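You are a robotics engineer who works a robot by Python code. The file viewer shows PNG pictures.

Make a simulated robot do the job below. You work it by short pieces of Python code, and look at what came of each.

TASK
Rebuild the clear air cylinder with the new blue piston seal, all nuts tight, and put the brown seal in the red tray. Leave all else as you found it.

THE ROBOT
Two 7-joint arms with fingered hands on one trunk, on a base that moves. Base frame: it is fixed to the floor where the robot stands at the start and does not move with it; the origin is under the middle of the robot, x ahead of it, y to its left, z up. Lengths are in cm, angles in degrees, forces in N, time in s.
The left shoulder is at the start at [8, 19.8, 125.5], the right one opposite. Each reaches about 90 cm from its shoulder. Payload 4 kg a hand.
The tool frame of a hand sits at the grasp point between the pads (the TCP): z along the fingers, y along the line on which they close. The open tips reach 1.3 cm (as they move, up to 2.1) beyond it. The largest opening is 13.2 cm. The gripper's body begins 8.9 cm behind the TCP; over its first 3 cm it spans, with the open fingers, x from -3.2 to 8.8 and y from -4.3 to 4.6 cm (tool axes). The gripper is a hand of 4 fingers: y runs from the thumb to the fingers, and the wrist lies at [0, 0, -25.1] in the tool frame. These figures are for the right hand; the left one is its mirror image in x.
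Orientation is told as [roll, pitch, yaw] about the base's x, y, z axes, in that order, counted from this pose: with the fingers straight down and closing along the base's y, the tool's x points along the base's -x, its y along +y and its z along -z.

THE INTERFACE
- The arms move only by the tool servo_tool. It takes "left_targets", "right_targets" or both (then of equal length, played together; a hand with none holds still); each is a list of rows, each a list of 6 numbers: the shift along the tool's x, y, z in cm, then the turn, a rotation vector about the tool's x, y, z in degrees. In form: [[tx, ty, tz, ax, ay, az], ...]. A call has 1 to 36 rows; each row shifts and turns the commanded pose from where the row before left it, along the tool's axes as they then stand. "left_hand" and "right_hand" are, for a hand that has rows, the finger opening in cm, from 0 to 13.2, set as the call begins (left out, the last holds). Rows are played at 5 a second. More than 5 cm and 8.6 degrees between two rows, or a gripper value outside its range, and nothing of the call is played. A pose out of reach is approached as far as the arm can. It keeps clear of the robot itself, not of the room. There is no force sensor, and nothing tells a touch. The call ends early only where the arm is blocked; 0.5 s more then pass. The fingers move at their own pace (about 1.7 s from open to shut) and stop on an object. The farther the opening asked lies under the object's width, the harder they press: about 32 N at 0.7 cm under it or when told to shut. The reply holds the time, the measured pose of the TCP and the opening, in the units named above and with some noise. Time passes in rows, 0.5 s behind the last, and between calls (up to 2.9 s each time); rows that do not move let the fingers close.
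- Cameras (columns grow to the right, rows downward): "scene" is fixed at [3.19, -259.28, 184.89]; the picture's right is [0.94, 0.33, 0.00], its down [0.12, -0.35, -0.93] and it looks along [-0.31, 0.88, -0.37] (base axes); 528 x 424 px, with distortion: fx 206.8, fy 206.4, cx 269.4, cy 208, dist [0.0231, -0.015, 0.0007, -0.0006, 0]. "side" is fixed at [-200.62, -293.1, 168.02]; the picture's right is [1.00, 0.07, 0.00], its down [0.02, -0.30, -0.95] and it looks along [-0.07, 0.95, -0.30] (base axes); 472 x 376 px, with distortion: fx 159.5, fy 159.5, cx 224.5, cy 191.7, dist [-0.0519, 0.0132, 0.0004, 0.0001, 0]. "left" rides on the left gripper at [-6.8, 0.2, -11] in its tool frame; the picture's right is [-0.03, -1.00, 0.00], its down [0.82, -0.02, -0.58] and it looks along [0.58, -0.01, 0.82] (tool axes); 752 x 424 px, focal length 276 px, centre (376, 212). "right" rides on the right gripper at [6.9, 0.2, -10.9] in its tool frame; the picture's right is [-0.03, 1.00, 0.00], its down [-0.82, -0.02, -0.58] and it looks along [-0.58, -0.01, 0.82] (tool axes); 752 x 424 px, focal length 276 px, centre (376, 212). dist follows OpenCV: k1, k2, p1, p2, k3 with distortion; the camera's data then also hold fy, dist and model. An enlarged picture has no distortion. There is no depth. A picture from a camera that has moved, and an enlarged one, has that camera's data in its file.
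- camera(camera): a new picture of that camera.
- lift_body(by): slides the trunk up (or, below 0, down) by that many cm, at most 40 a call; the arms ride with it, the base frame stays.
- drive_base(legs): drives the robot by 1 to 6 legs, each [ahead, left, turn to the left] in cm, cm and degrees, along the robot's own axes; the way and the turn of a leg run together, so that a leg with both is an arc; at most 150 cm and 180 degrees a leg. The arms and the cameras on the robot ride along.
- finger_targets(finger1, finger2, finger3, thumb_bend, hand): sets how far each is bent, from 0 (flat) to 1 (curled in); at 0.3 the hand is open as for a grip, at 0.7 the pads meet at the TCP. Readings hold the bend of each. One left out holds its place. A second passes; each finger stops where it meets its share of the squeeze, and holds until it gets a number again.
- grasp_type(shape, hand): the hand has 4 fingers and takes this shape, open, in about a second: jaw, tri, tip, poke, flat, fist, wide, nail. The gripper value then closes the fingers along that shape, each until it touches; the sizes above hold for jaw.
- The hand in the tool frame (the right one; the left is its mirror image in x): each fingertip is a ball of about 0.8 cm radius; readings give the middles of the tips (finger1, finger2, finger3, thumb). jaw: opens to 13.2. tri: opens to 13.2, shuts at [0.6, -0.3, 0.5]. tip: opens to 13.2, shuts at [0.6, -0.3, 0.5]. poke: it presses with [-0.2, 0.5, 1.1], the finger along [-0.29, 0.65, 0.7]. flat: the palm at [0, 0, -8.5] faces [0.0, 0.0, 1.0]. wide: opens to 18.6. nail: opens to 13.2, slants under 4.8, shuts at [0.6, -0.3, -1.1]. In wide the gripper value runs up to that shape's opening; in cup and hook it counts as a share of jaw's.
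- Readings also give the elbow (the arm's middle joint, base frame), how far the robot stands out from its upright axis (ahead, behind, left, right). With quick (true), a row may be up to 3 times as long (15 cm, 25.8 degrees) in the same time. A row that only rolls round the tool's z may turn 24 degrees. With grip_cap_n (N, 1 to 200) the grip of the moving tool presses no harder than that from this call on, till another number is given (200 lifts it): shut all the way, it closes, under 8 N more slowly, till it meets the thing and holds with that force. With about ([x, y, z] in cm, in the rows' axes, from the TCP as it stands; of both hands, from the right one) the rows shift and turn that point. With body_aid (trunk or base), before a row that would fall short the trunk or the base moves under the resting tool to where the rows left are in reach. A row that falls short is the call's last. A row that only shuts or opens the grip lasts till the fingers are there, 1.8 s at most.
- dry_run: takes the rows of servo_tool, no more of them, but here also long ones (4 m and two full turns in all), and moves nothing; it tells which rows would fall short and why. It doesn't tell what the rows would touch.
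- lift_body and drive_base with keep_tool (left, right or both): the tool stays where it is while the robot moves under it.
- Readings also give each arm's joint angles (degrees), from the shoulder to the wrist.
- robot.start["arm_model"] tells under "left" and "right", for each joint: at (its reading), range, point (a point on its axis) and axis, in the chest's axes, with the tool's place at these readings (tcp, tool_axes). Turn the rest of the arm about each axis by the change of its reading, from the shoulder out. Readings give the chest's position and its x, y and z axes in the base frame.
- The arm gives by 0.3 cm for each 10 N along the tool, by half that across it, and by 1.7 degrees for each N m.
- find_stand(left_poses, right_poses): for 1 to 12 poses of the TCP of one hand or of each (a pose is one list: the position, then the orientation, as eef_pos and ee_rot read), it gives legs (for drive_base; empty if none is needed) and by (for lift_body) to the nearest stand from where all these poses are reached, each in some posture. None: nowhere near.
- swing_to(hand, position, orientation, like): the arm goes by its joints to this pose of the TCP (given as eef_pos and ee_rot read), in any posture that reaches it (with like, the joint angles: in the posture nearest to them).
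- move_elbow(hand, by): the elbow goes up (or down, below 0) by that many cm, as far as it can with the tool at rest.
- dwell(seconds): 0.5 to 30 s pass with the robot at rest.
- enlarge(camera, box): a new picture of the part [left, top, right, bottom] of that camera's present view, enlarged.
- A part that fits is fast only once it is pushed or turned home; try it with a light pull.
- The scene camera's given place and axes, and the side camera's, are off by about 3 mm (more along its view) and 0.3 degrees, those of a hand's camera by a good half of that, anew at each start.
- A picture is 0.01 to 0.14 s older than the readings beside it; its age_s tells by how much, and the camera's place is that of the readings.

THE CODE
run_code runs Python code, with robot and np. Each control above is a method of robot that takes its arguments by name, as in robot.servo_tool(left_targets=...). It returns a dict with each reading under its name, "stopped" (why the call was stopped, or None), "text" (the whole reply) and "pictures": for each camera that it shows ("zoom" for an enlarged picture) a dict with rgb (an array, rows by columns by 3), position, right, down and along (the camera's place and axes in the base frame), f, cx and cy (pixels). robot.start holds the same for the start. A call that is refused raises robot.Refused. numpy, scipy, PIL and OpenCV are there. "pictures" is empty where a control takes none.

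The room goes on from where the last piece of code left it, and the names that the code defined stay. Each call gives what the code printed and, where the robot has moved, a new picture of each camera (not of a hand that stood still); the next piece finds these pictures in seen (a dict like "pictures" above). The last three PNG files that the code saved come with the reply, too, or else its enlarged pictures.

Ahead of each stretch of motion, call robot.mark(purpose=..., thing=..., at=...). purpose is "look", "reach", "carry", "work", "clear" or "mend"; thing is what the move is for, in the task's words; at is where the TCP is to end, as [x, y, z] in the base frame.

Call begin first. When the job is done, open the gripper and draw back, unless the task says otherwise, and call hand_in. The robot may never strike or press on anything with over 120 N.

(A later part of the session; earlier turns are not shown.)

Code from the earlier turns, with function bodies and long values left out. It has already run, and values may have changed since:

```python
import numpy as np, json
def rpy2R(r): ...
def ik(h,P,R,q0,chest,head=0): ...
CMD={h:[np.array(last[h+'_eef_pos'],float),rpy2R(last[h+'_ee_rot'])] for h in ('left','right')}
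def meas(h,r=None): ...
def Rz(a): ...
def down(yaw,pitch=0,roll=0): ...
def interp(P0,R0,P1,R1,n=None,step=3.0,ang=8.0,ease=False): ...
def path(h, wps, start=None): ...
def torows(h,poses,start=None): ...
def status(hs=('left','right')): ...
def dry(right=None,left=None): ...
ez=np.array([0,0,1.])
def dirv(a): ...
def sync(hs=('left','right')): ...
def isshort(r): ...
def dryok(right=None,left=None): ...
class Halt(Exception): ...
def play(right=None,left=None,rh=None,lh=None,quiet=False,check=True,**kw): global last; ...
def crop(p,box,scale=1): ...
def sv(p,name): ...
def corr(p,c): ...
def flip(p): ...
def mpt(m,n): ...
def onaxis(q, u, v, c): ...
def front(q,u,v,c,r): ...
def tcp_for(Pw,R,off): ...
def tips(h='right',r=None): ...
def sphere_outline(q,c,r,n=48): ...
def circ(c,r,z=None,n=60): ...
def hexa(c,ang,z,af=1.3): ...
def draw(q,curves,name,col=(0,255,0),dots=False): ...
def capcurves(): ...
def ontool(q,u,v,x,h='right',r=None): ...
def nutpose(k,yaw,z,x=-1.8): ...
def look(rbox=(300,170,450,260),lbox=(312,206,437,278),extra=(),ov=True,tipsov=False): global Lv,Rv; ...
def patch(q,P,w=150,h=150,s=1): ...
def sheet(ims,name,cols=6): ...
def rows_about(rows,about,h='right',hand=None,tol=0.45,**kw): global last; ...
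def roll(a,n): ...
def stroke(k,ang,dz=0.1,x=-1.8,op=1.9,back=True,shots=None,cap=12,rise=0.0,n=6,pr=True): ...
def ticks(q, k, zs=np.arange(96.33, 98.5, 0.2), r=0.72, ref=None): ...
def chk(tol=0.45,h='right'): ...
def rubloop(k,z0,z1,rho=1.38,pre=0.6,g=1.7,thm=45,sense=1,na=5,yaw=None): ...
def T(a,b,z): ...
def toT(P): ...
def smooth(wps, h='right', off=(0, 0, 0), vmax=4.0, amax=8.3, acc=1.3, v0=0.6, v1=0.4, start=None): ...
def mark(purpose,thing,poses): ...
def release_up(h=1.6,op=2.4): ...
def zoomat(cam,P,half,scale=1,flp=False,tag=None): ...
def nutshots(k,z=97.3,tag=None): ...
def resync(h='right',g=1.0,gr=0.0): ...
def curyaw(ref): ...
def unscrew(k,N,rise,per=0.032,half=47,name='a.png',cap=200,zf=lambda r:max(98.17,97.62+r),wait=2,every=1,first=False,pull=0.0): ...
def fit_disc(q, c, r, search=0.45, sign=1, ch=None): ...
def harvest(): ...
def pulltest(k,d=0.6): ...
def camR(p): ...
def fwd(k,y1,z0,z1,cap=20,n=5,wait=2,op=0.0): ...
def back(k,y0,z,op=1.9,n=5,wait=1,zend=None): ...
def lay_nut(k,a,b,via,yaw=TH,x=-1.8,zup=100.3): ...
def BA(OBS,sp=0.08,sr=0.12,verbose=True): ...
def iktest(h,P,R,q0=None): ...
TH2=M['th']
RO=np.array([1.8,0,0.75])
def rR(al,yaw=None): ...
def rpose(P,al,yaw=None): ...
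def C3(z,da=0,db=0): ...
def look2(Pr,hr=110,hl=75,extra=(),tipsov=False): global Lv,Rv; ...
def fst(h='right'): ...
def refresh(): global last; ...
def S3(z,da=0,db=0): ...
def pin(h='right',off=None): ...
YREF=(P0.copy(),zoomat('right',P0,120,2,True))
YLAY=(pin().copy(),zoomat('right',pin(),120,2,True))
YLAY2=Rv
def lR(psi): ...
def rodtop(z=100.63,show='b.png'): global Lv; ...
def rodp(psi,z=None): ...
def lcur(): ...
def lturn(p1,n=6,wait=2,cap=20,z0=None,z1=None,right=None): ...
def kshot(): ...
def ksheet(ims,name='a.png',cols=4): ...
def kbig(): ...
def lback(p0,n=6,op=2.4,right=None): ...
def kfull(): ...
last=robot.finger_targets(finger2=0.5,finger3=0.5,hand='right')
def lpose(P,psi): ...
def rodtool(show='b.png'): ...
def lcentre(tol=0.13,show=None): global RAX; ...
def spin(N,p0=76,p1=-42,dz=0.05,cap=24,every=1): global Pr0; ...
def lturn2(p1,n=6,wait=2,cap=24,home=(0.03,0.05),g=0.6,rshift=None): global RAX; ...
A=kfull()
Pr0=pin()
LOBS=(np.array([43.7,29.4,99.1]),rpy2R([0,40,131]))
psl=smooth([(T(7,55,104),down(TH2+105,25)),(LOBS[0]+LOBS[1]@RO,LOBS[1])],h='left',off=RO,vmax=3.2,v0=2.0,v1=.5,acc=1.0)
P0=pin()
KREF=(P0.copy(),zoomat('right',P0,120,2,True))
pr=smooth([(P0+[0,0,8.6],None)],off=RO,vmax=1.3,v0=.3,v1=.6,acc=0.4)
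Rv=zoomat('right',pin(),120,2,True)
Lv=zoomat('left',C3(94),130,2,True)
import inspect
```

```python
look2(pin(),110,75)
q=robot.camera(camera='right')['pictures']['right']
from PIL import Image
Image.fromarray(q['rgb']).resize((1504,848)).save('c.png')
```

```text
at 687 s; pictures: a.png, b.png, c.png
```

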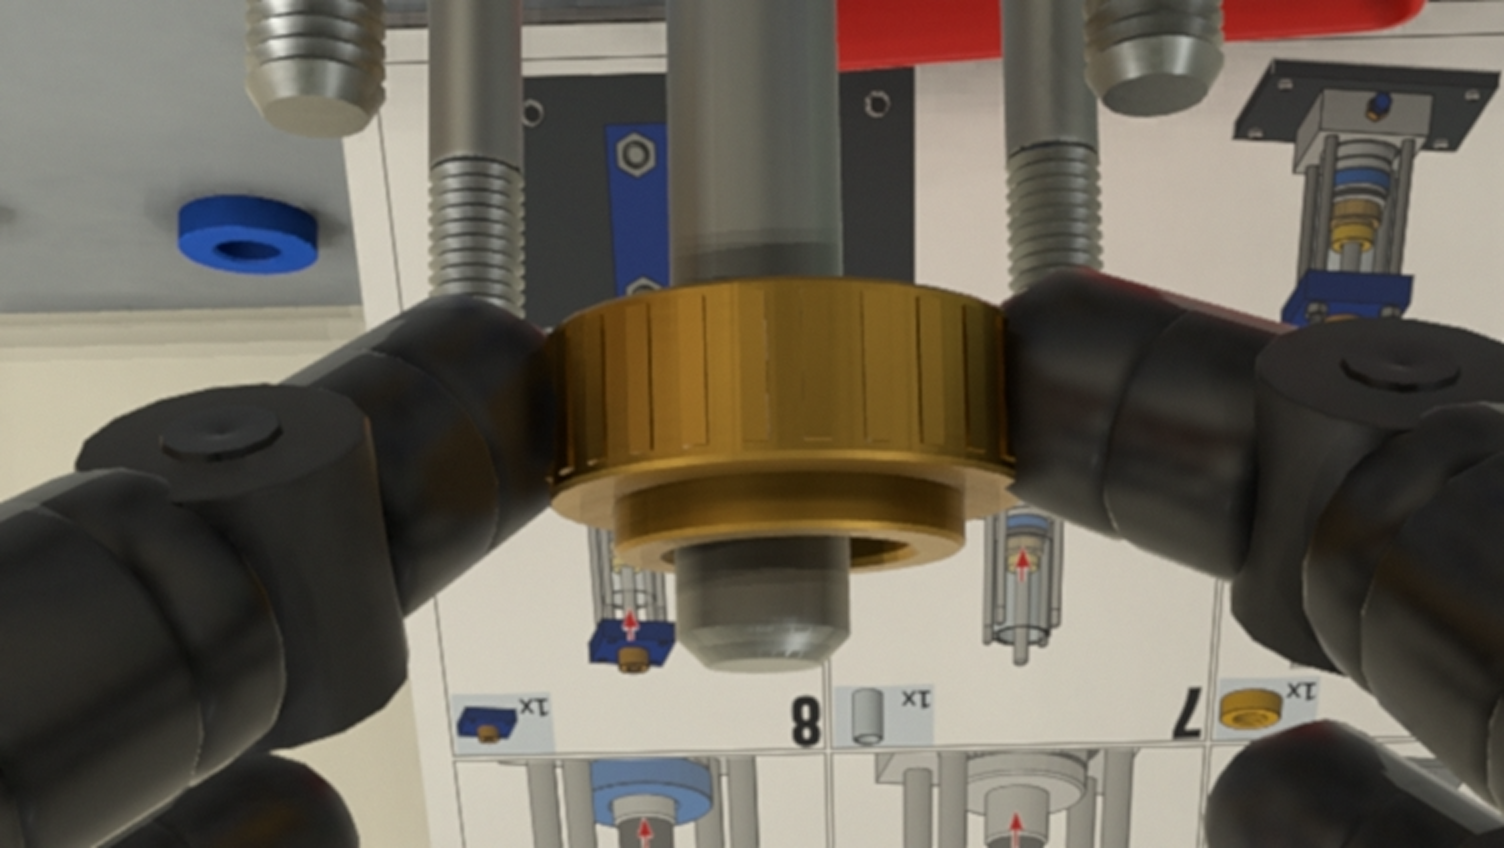

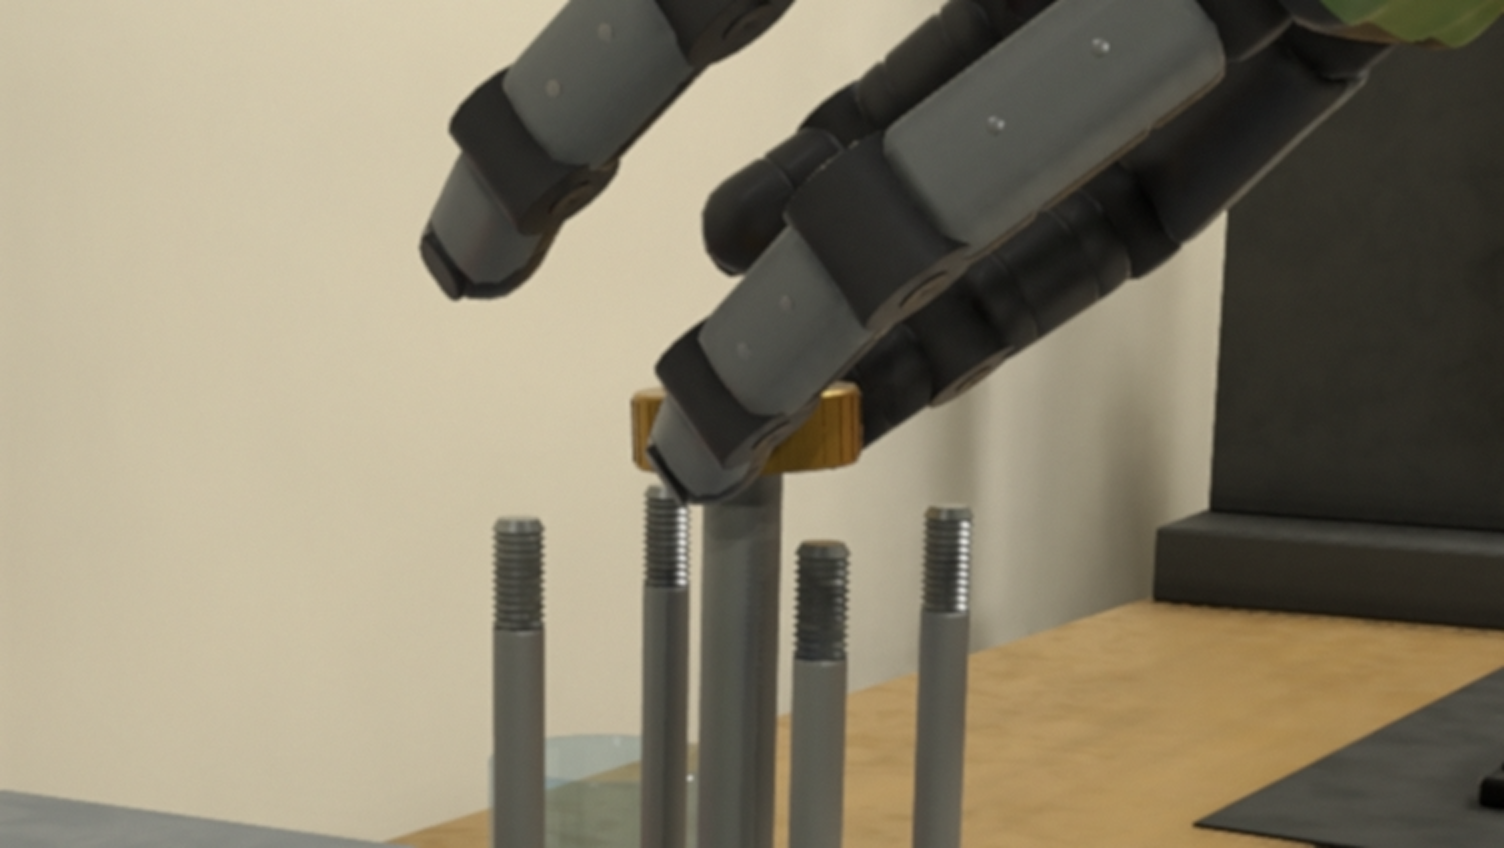

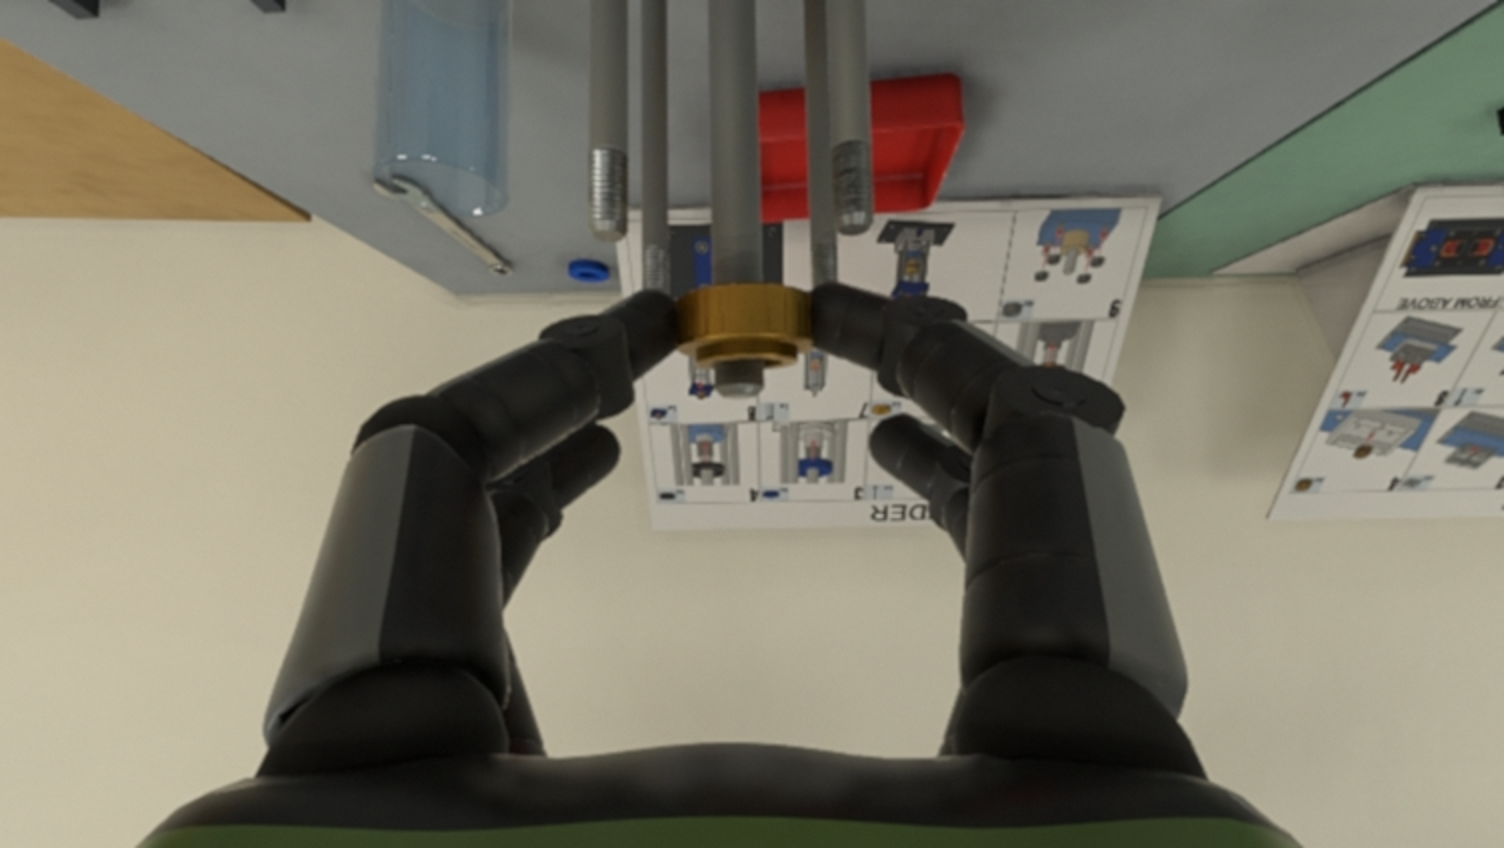

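```python
Pn=pin()
look2(Pn,110,75,extra=[circ(Pn+ez*-0.55,1.7),circ(Pn+ez*0.5,1.7)],tipsov=True)
q=zoomat('left',T(18.5,47.5,82.2),100,2,True)
draw(q,[circ(T(18.5,47.5,82.68),1.3),circ(T(18.5,47.5,81.65),1.3)],'c.png')
print(type(YLAY),type(YREF),type(KREF)); 
for v in (YLAY,YLAY2,YREF,KREF):
    print([type(x) for x in v] if isinstance(v,(list,tuple)) else v.keys())
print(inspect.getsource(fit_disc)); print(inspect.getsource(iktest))
```

```text
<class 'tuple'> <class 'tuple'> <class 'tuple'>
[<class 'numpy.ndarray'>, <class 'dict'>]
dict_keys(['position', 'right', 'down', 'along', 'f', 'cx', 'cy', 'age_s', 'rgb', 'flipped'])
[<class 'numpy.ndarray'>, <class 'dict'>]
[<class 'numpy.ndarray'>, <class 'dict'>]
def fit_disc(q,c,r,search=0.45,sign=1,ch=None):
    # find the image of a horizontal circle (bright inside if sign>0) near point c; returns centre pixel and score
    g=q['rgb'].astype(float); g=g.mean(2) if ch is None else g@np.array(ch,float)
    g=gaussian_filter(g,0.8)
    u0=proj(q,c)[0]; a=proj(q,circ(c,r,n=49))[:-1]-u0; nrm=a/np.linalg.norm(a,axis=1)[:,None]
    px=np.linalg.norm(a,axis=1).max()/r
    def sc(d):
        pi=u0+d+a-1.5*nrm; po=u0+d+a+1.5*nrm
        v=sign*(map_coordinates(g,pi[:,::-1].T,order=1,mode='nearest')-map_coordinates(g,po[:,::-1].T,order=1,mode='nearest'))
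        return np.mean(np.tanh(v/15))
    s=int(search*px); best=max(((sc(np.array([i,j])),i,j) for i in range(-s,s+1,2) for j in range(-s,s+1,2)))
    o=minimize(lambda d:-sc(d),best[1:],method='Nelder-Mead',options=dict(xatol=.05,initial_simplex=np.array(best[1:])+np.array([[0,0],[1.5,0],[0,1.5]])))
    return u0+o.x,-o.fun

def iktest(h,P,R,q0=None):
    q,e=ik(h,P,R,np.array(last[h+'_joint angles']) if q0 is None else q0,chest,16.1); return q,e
at 687 s; pictures: a.png, b.png, c.png
```

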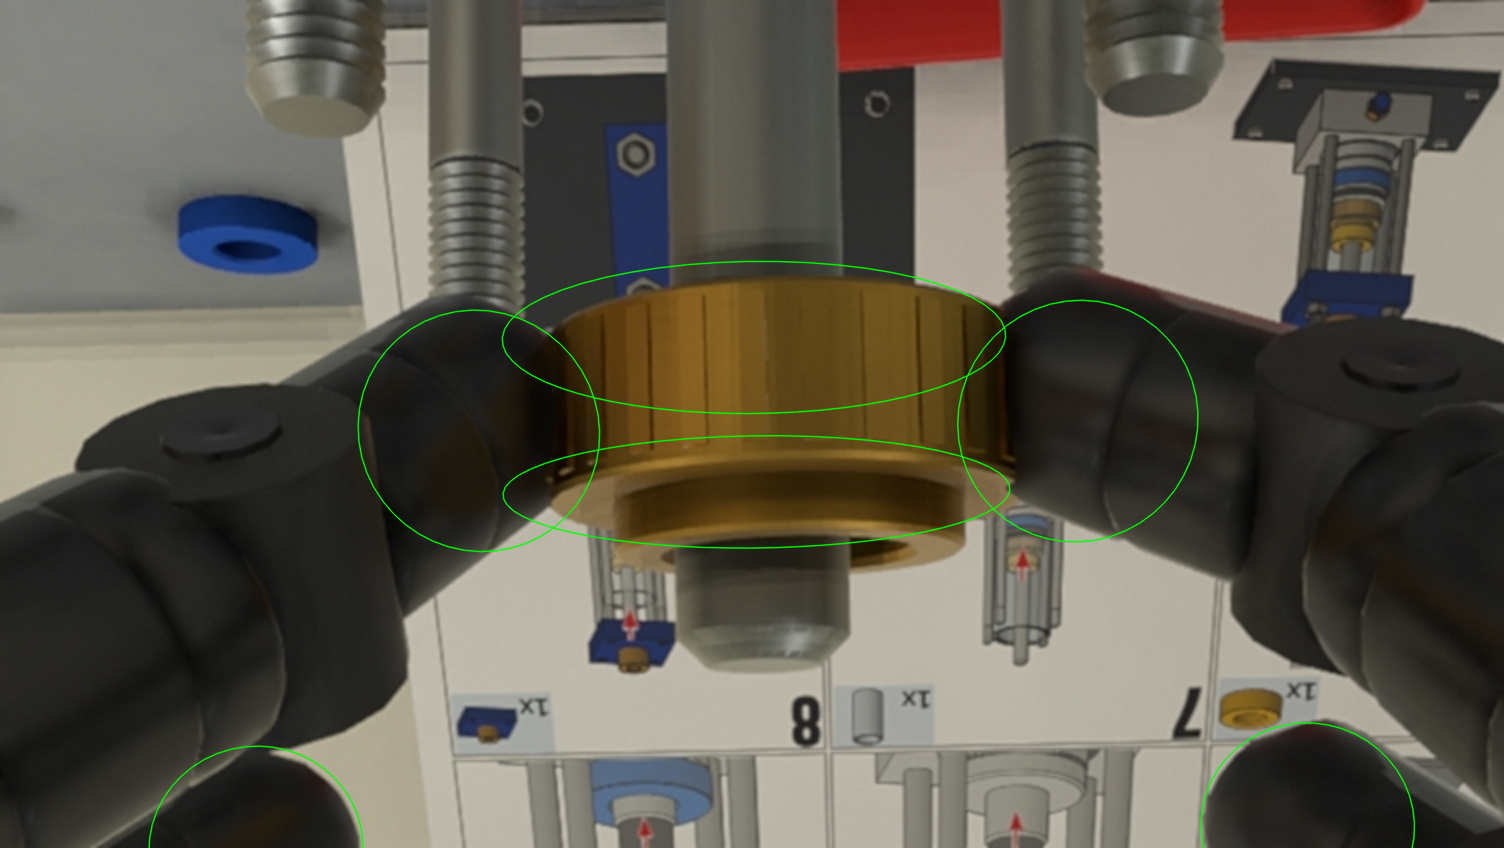

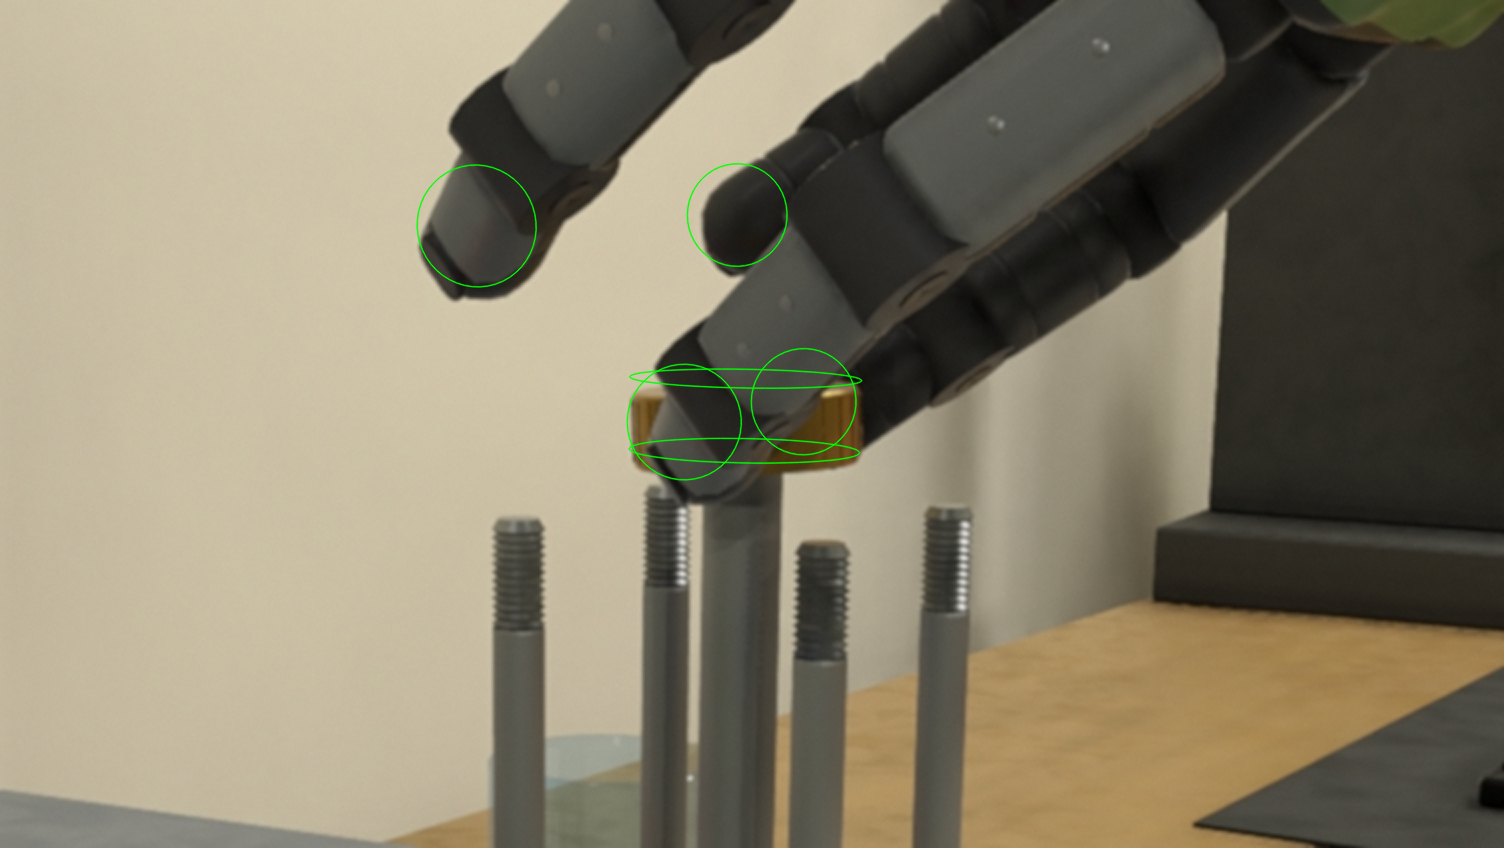

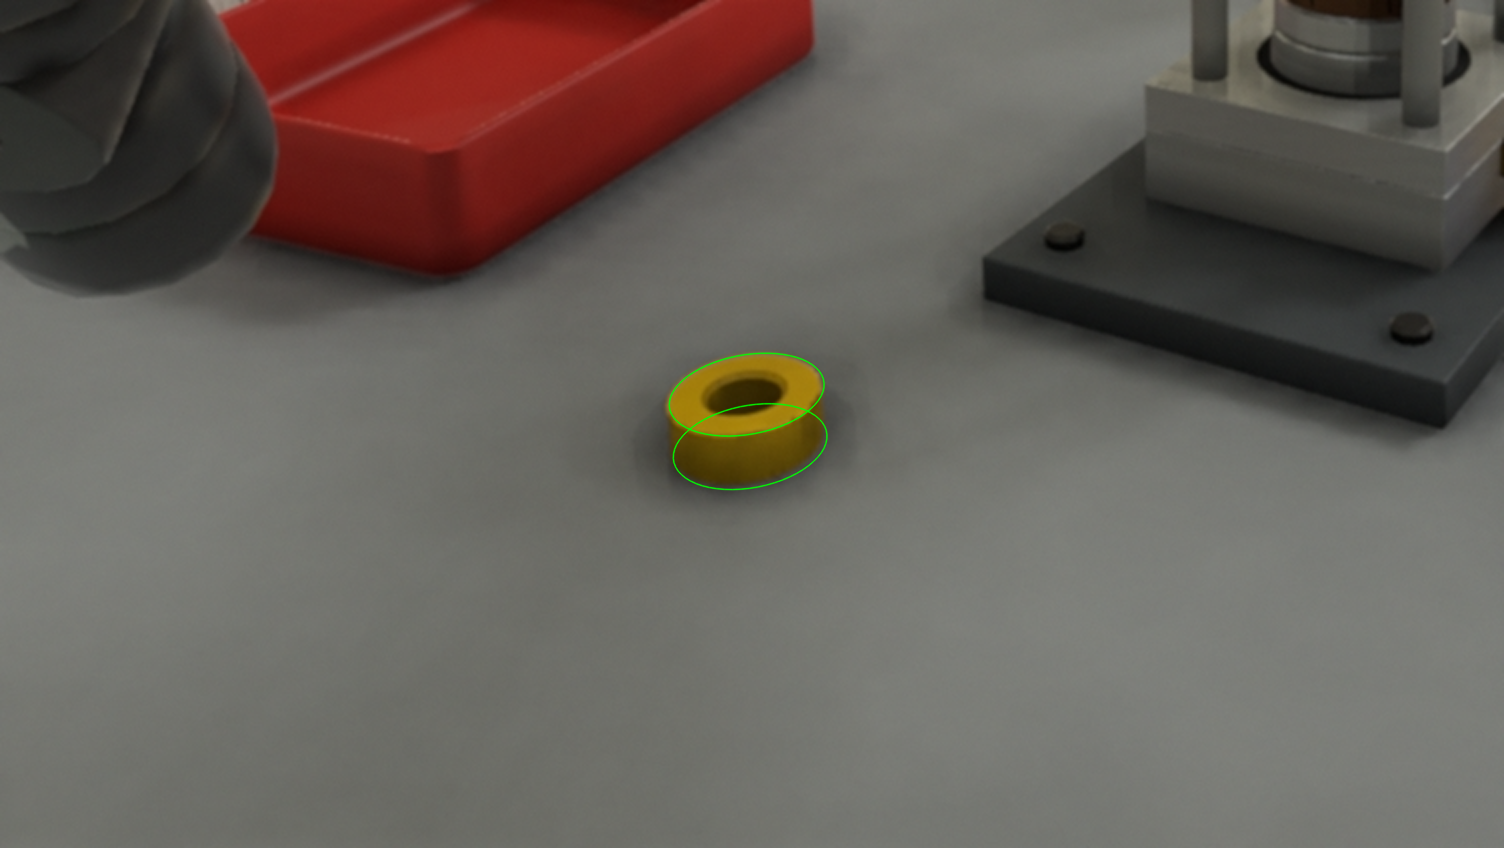

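```python
R50=rR(50)
p=smooth([(C3(101.6),R50),(C3(102.9,0.3,1.5),R50),(T(15,43.5,102.3),R50),(T(17.8,47.0,96),R50),(T(18.5,47.32,87),R50),(T(18.5,47.32,84.0),R50)],off=RO,vmax=2.6,acc=0.7,v0=0.5,v1=0.3)
print(len(p),[np.round(toT(P+R@RO),1).tolist() for P,R in p])
mark('carry','knurled nut',p)
play(right=p)
fst('right')
look2(pin()-0.6*ez,110,75,extra=[circ(T(18.5,47.5,82.68),1.3)])
```

```text
17 [[12.7, 34.7, 100.0], [12.7, 34.7, 101.4], [12.9, 35.9, 102.8], [13.5, 38.2, 102.8], [14.2, 40.6, 102.7], [14.8, 42.9, 102.4], [15.7, 44.9, 101.3], [16.7, 46.0, 99.4], [17.5, 46.8, 97.2], [18.0, 47.1, 94.9], [18.2, 47.2, 92.4], [18.4, 47.3, 90.1], [18.5, 47.3, 88.1], [18.5, 47.3, 86.5], [18.5, 47.3, 85.3], [18.5, 47.3, 84.5], [18.5, 47.3, 84.0]]
right t 690.7 pos [64.76 21.89 85.73] rot [-0.2, -50.1, 16.1] open 2.6 err [-0.27  0.12 -0.13] [-0.1  -0.13 -0.17] q [-46.2, 29.7, -13.3, 66.5, 119.3, 61.6, 137.6]
open 2.6 bend [0.63, 0.51, 0.5, 0.62] tips [[1.68, 2.02, 0.57], [-1.76, 4.0, 0.54], [-1.75, -4.16, 0.5], [1.72, -2.0, 0.54]]
right t 690.7 pos [64.76 21.89 85.73] rot [-0.2, -50.1, 16.1] open 2.6 err [-0.27  0.12 -0.13] [-0.1  -0.13 -0.17] q [-46.2, 29.7, -13.3, 66.5, 119.3, 61.6, 137.6]
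at 691 s; pictures: scene, right, side, a.png, b.png
```

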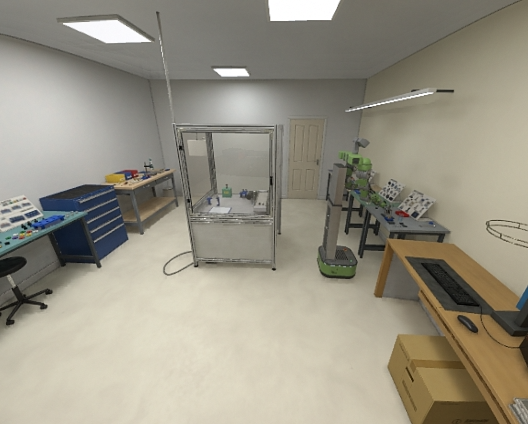

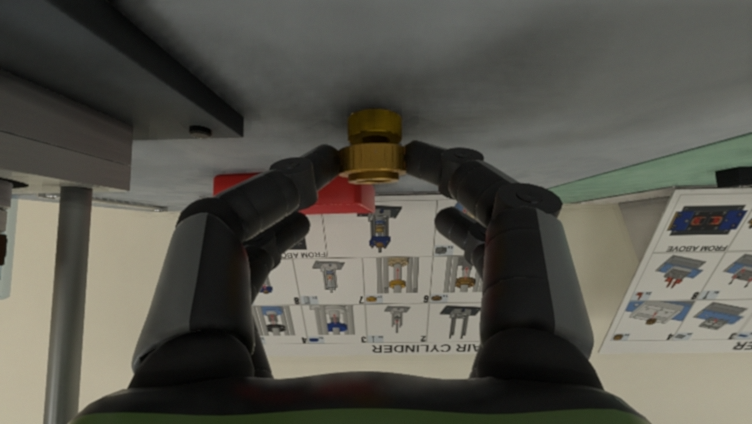

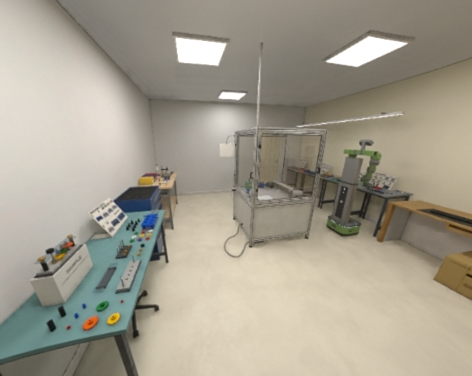

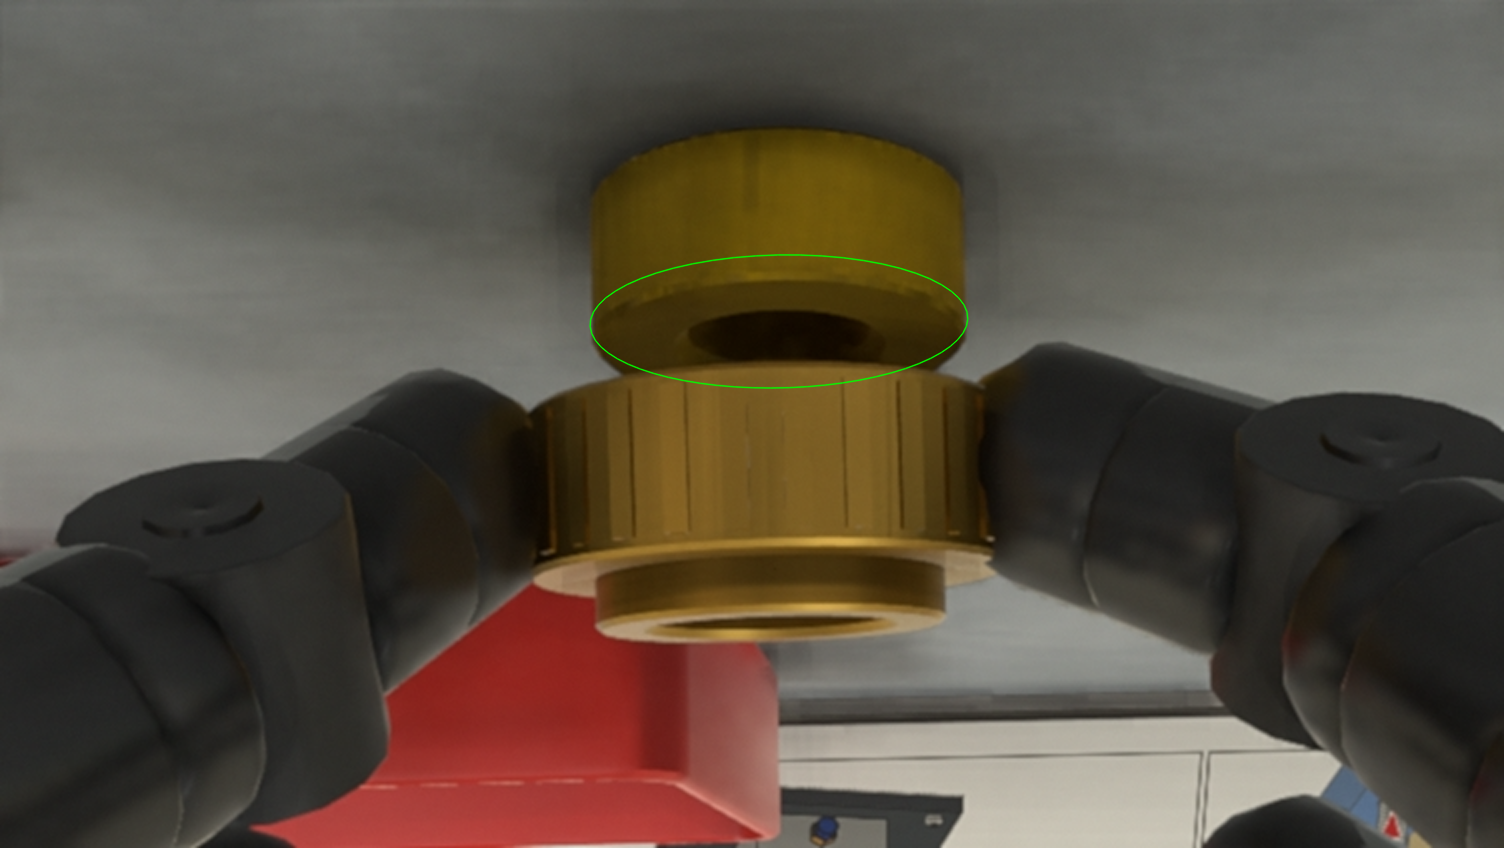

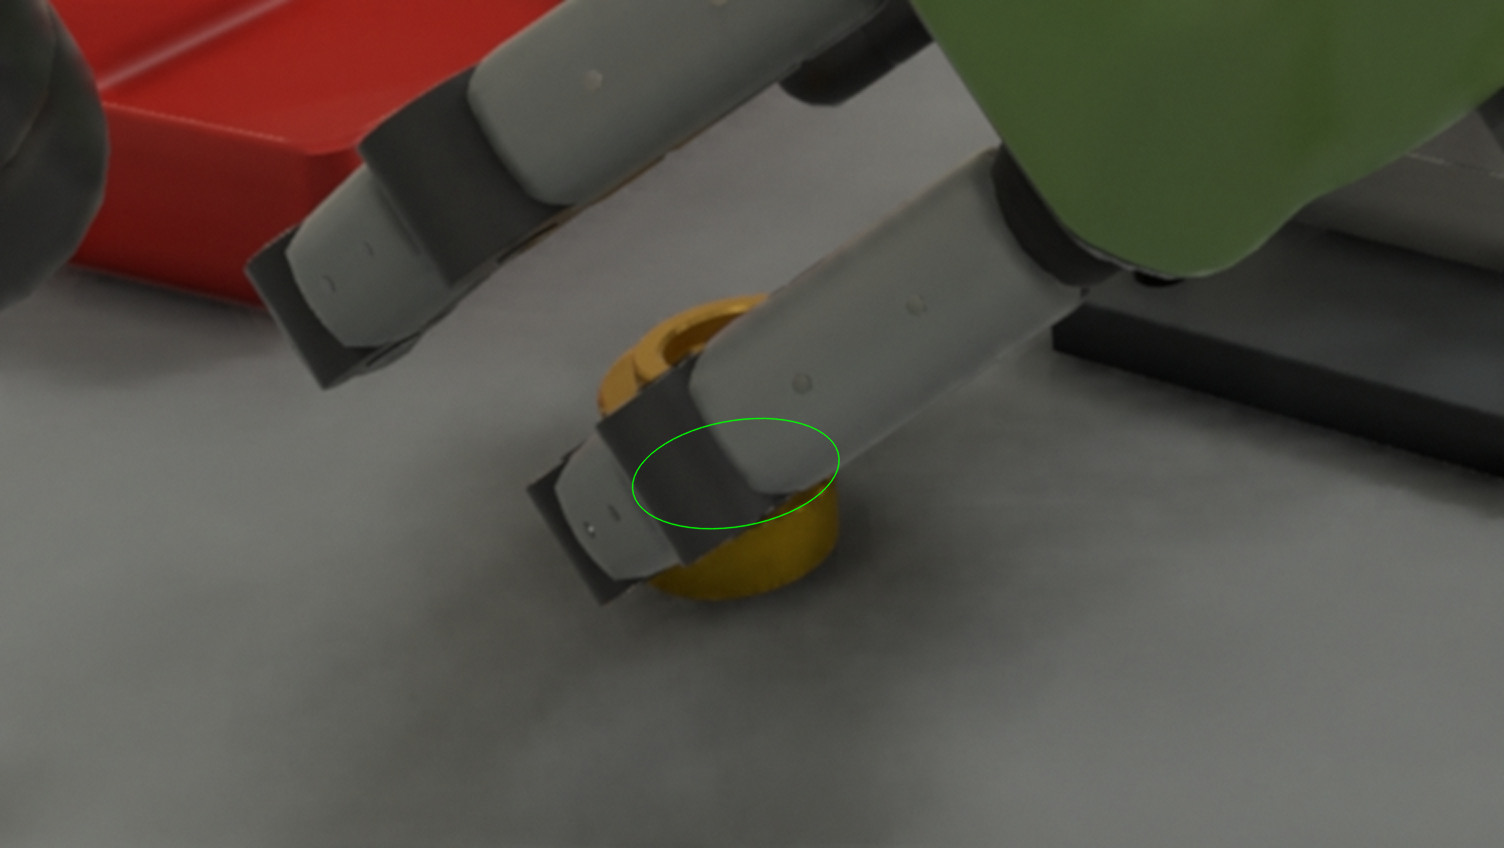

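```python
p=smooth([(T(18.5,47.4,83.35),R50)],off=RO,vmax=0.4,acc=0.3,v0=0.3,v1=0.15)
mark('carry','knurled nut',p)
play(right=p)
look2(pin()-0.3*ez,110,75)
KLAY=(pin().copy(),Rv)
```

```text
right t 691.8 pos [64.86 21.94 85.21] rot [0.0, -50.1, 16.1] open 2.6 err [-0.15  0.09 -0.  ] [ 0.03 -0.1  -0.02] q [-46.2, 30.4, -13.7, 64.6, 118.8, 60.2, 139.4]
at 692 s; pictures: scene, right, side, a.png, b.png
```

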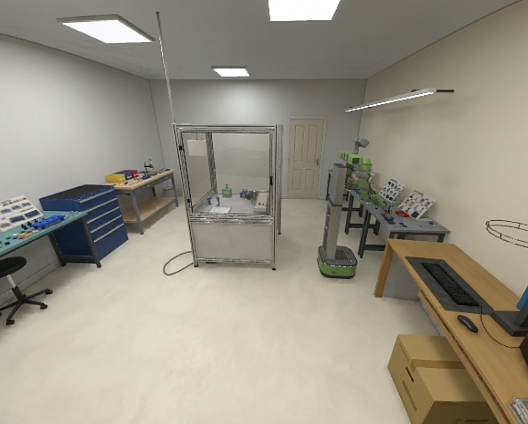

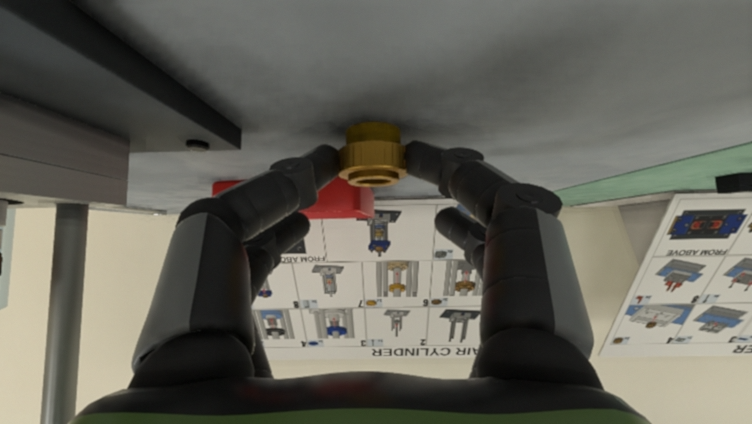

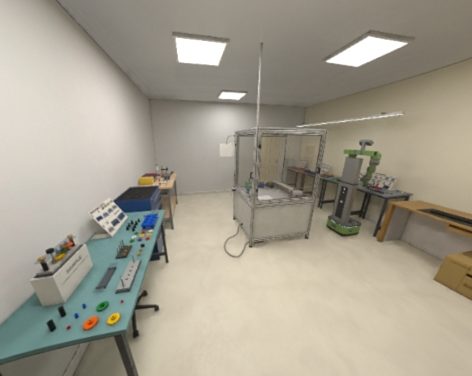

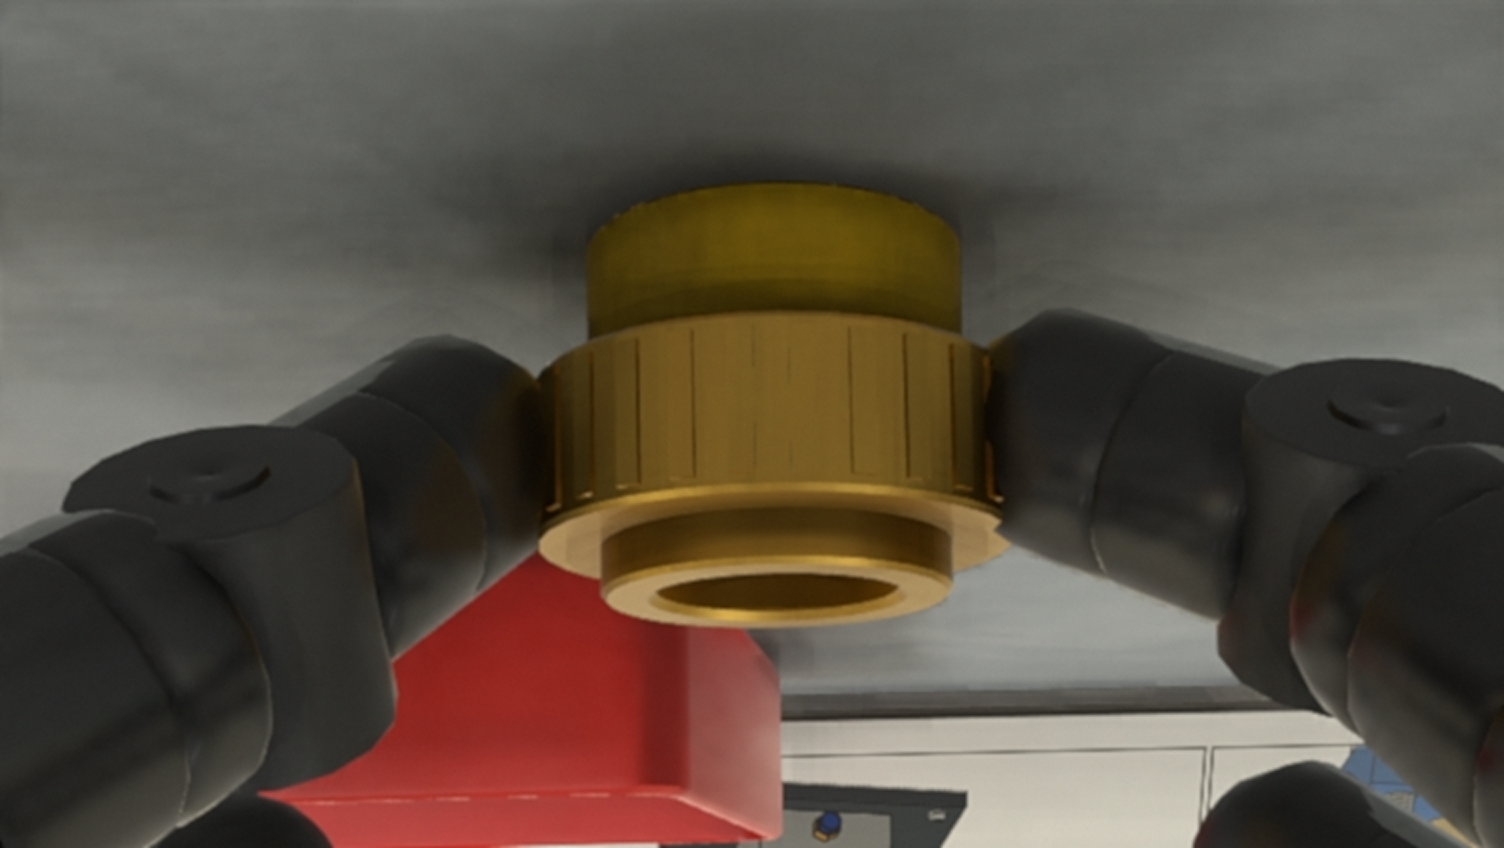

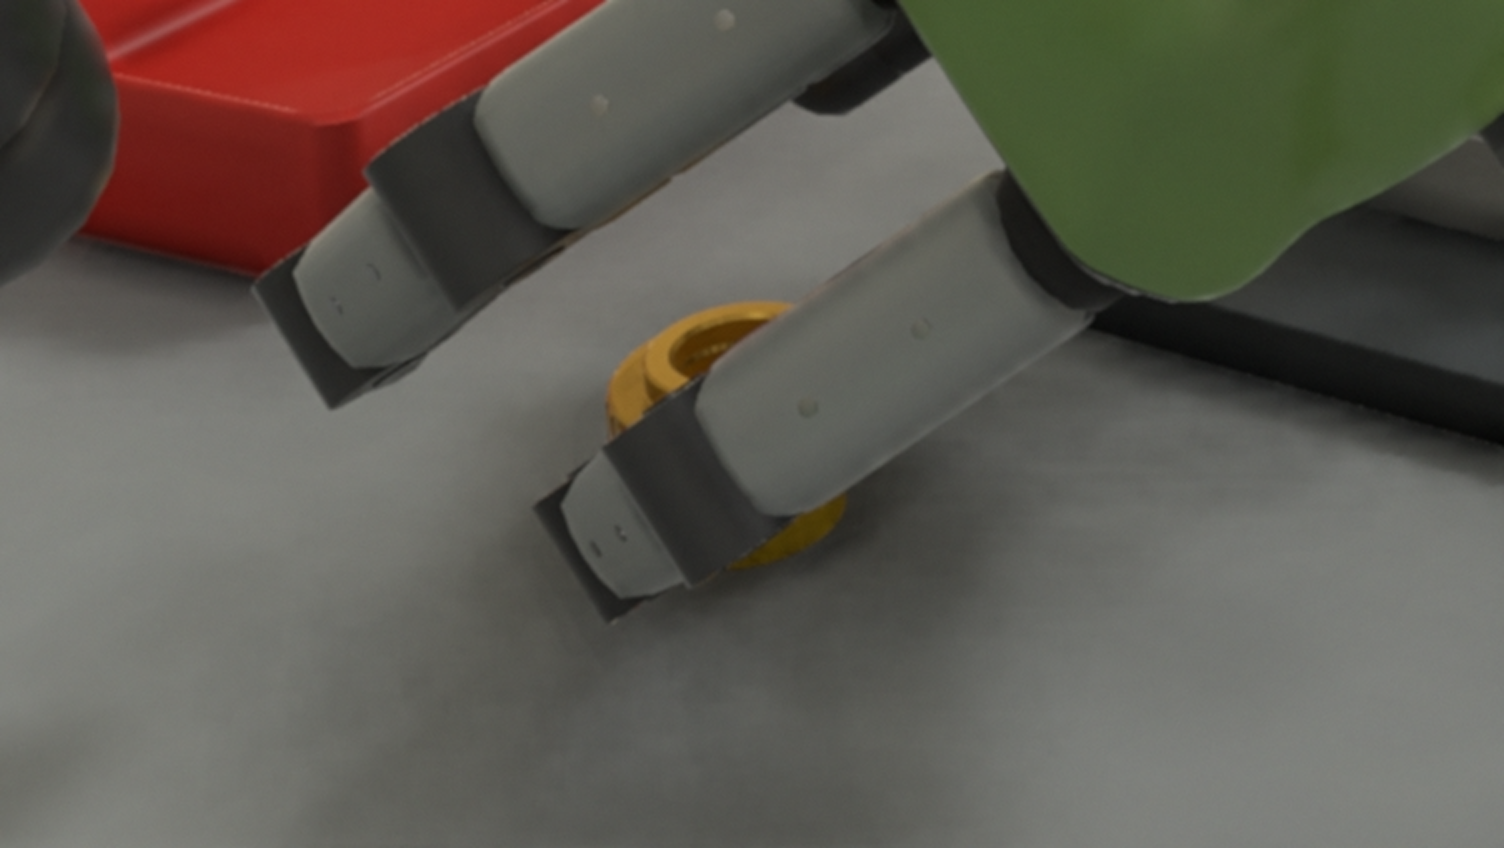

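```python
still=lambda n,h='right':[tuple(CMD[h])]*n
p0=still(3)
robot.mark(purpose='clear',thing='knurled nut',at=[round(float(v),2) for v in CMD['right'][0]])
play(right=p0,rh=7,quiet=True)
print(last['right_opening'],last['right_bend'])
p=smooth([(T(16.5,47.4,85.3),R50),(T(8,46.5,89.5),R50),(T(5.0,41,91.2),R50),(C3(91.2,-7.2,0.6),R50),(C3(89.8,-3.2),R50),(C3(88.65,0.15),R50)],off=RO,vmax=2.6,acc=0.9,v0=0.6,v1=0.3)
print(len(p),[np.round(toT(P+R@RO),1).tolist() for P,R in p])
assert last['right_opening']>4.5
mark('reach','black ring',p)
play(right=p)
fst('right')
look2(C3(88.3),110,75,extra=[circ(C3(88.75),1.85),circ(C3(87.9),2.0)],tipsov=True)
q=zoomat('left',T(18.5,47.5,83),100,2,True)
draw(q,[circ(T(18.5,47.5,83.73),1.7),circ(T(18.5,47.5,84.1),1.2),circ(T(18.5,47.5,81.65),1.3)],'c.png')
```

```text
7.03 [0.49, 0.49, 0.49, 0.49]
16 [[17.8, 47.4, 84.1], [16.5, 47.4, 85.3], [14.4, 47.4, 86.5], [12.1, 47.4, 87.6], [9.8, 47.2, 88.6], [7.8, 46.3, 89.6], [6.5, 44.4, 90.5], [5.4, 42.2, 91.1], [4.8, 39.8, 91.2], [4.7, 37.3, 91.2], [5.7, 35.2, 91.2], [8.0, 34.9, 90.4], [9.9, 34.7, 89.7], [11.4, 34.6, 89.2], [12.3, 34.7, 88.8], [12.9, 34.7, 88.6]]
right t 697.6 pos [62.94  8.04 90.51] rot [-0.1, -50.0, 16.2] open 7.03 err [-0.23 -0.02 -0.  ] [-0.06 -0.02  0.  ] q [-38.0, 1.3, -4.7, 102.7, 127.5, 71.1, 114.5]
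open 7.03 bend [0.49, 0.49, 0.49, 0.49] tips [[1.84, 4.27, 0.52], [-1.82, 4.25, 0.55], [-1.81, -4.26, 0.45], [1.78, -4.32, 0.49]]
right t 697.6 pos [62.94  8.04 90.51] rot [-0.1, -50.0, 16.2] open 7.03 err [-0.23 -0.02 -0.  ] [-0.06 -0.02  0.  ] q [-38.0, 1.3, -4.7, 102.7, 127.5, 71.1, 114.5]
at 698 s; pictures: scene, right, side, a.png, b.png, c.png
```

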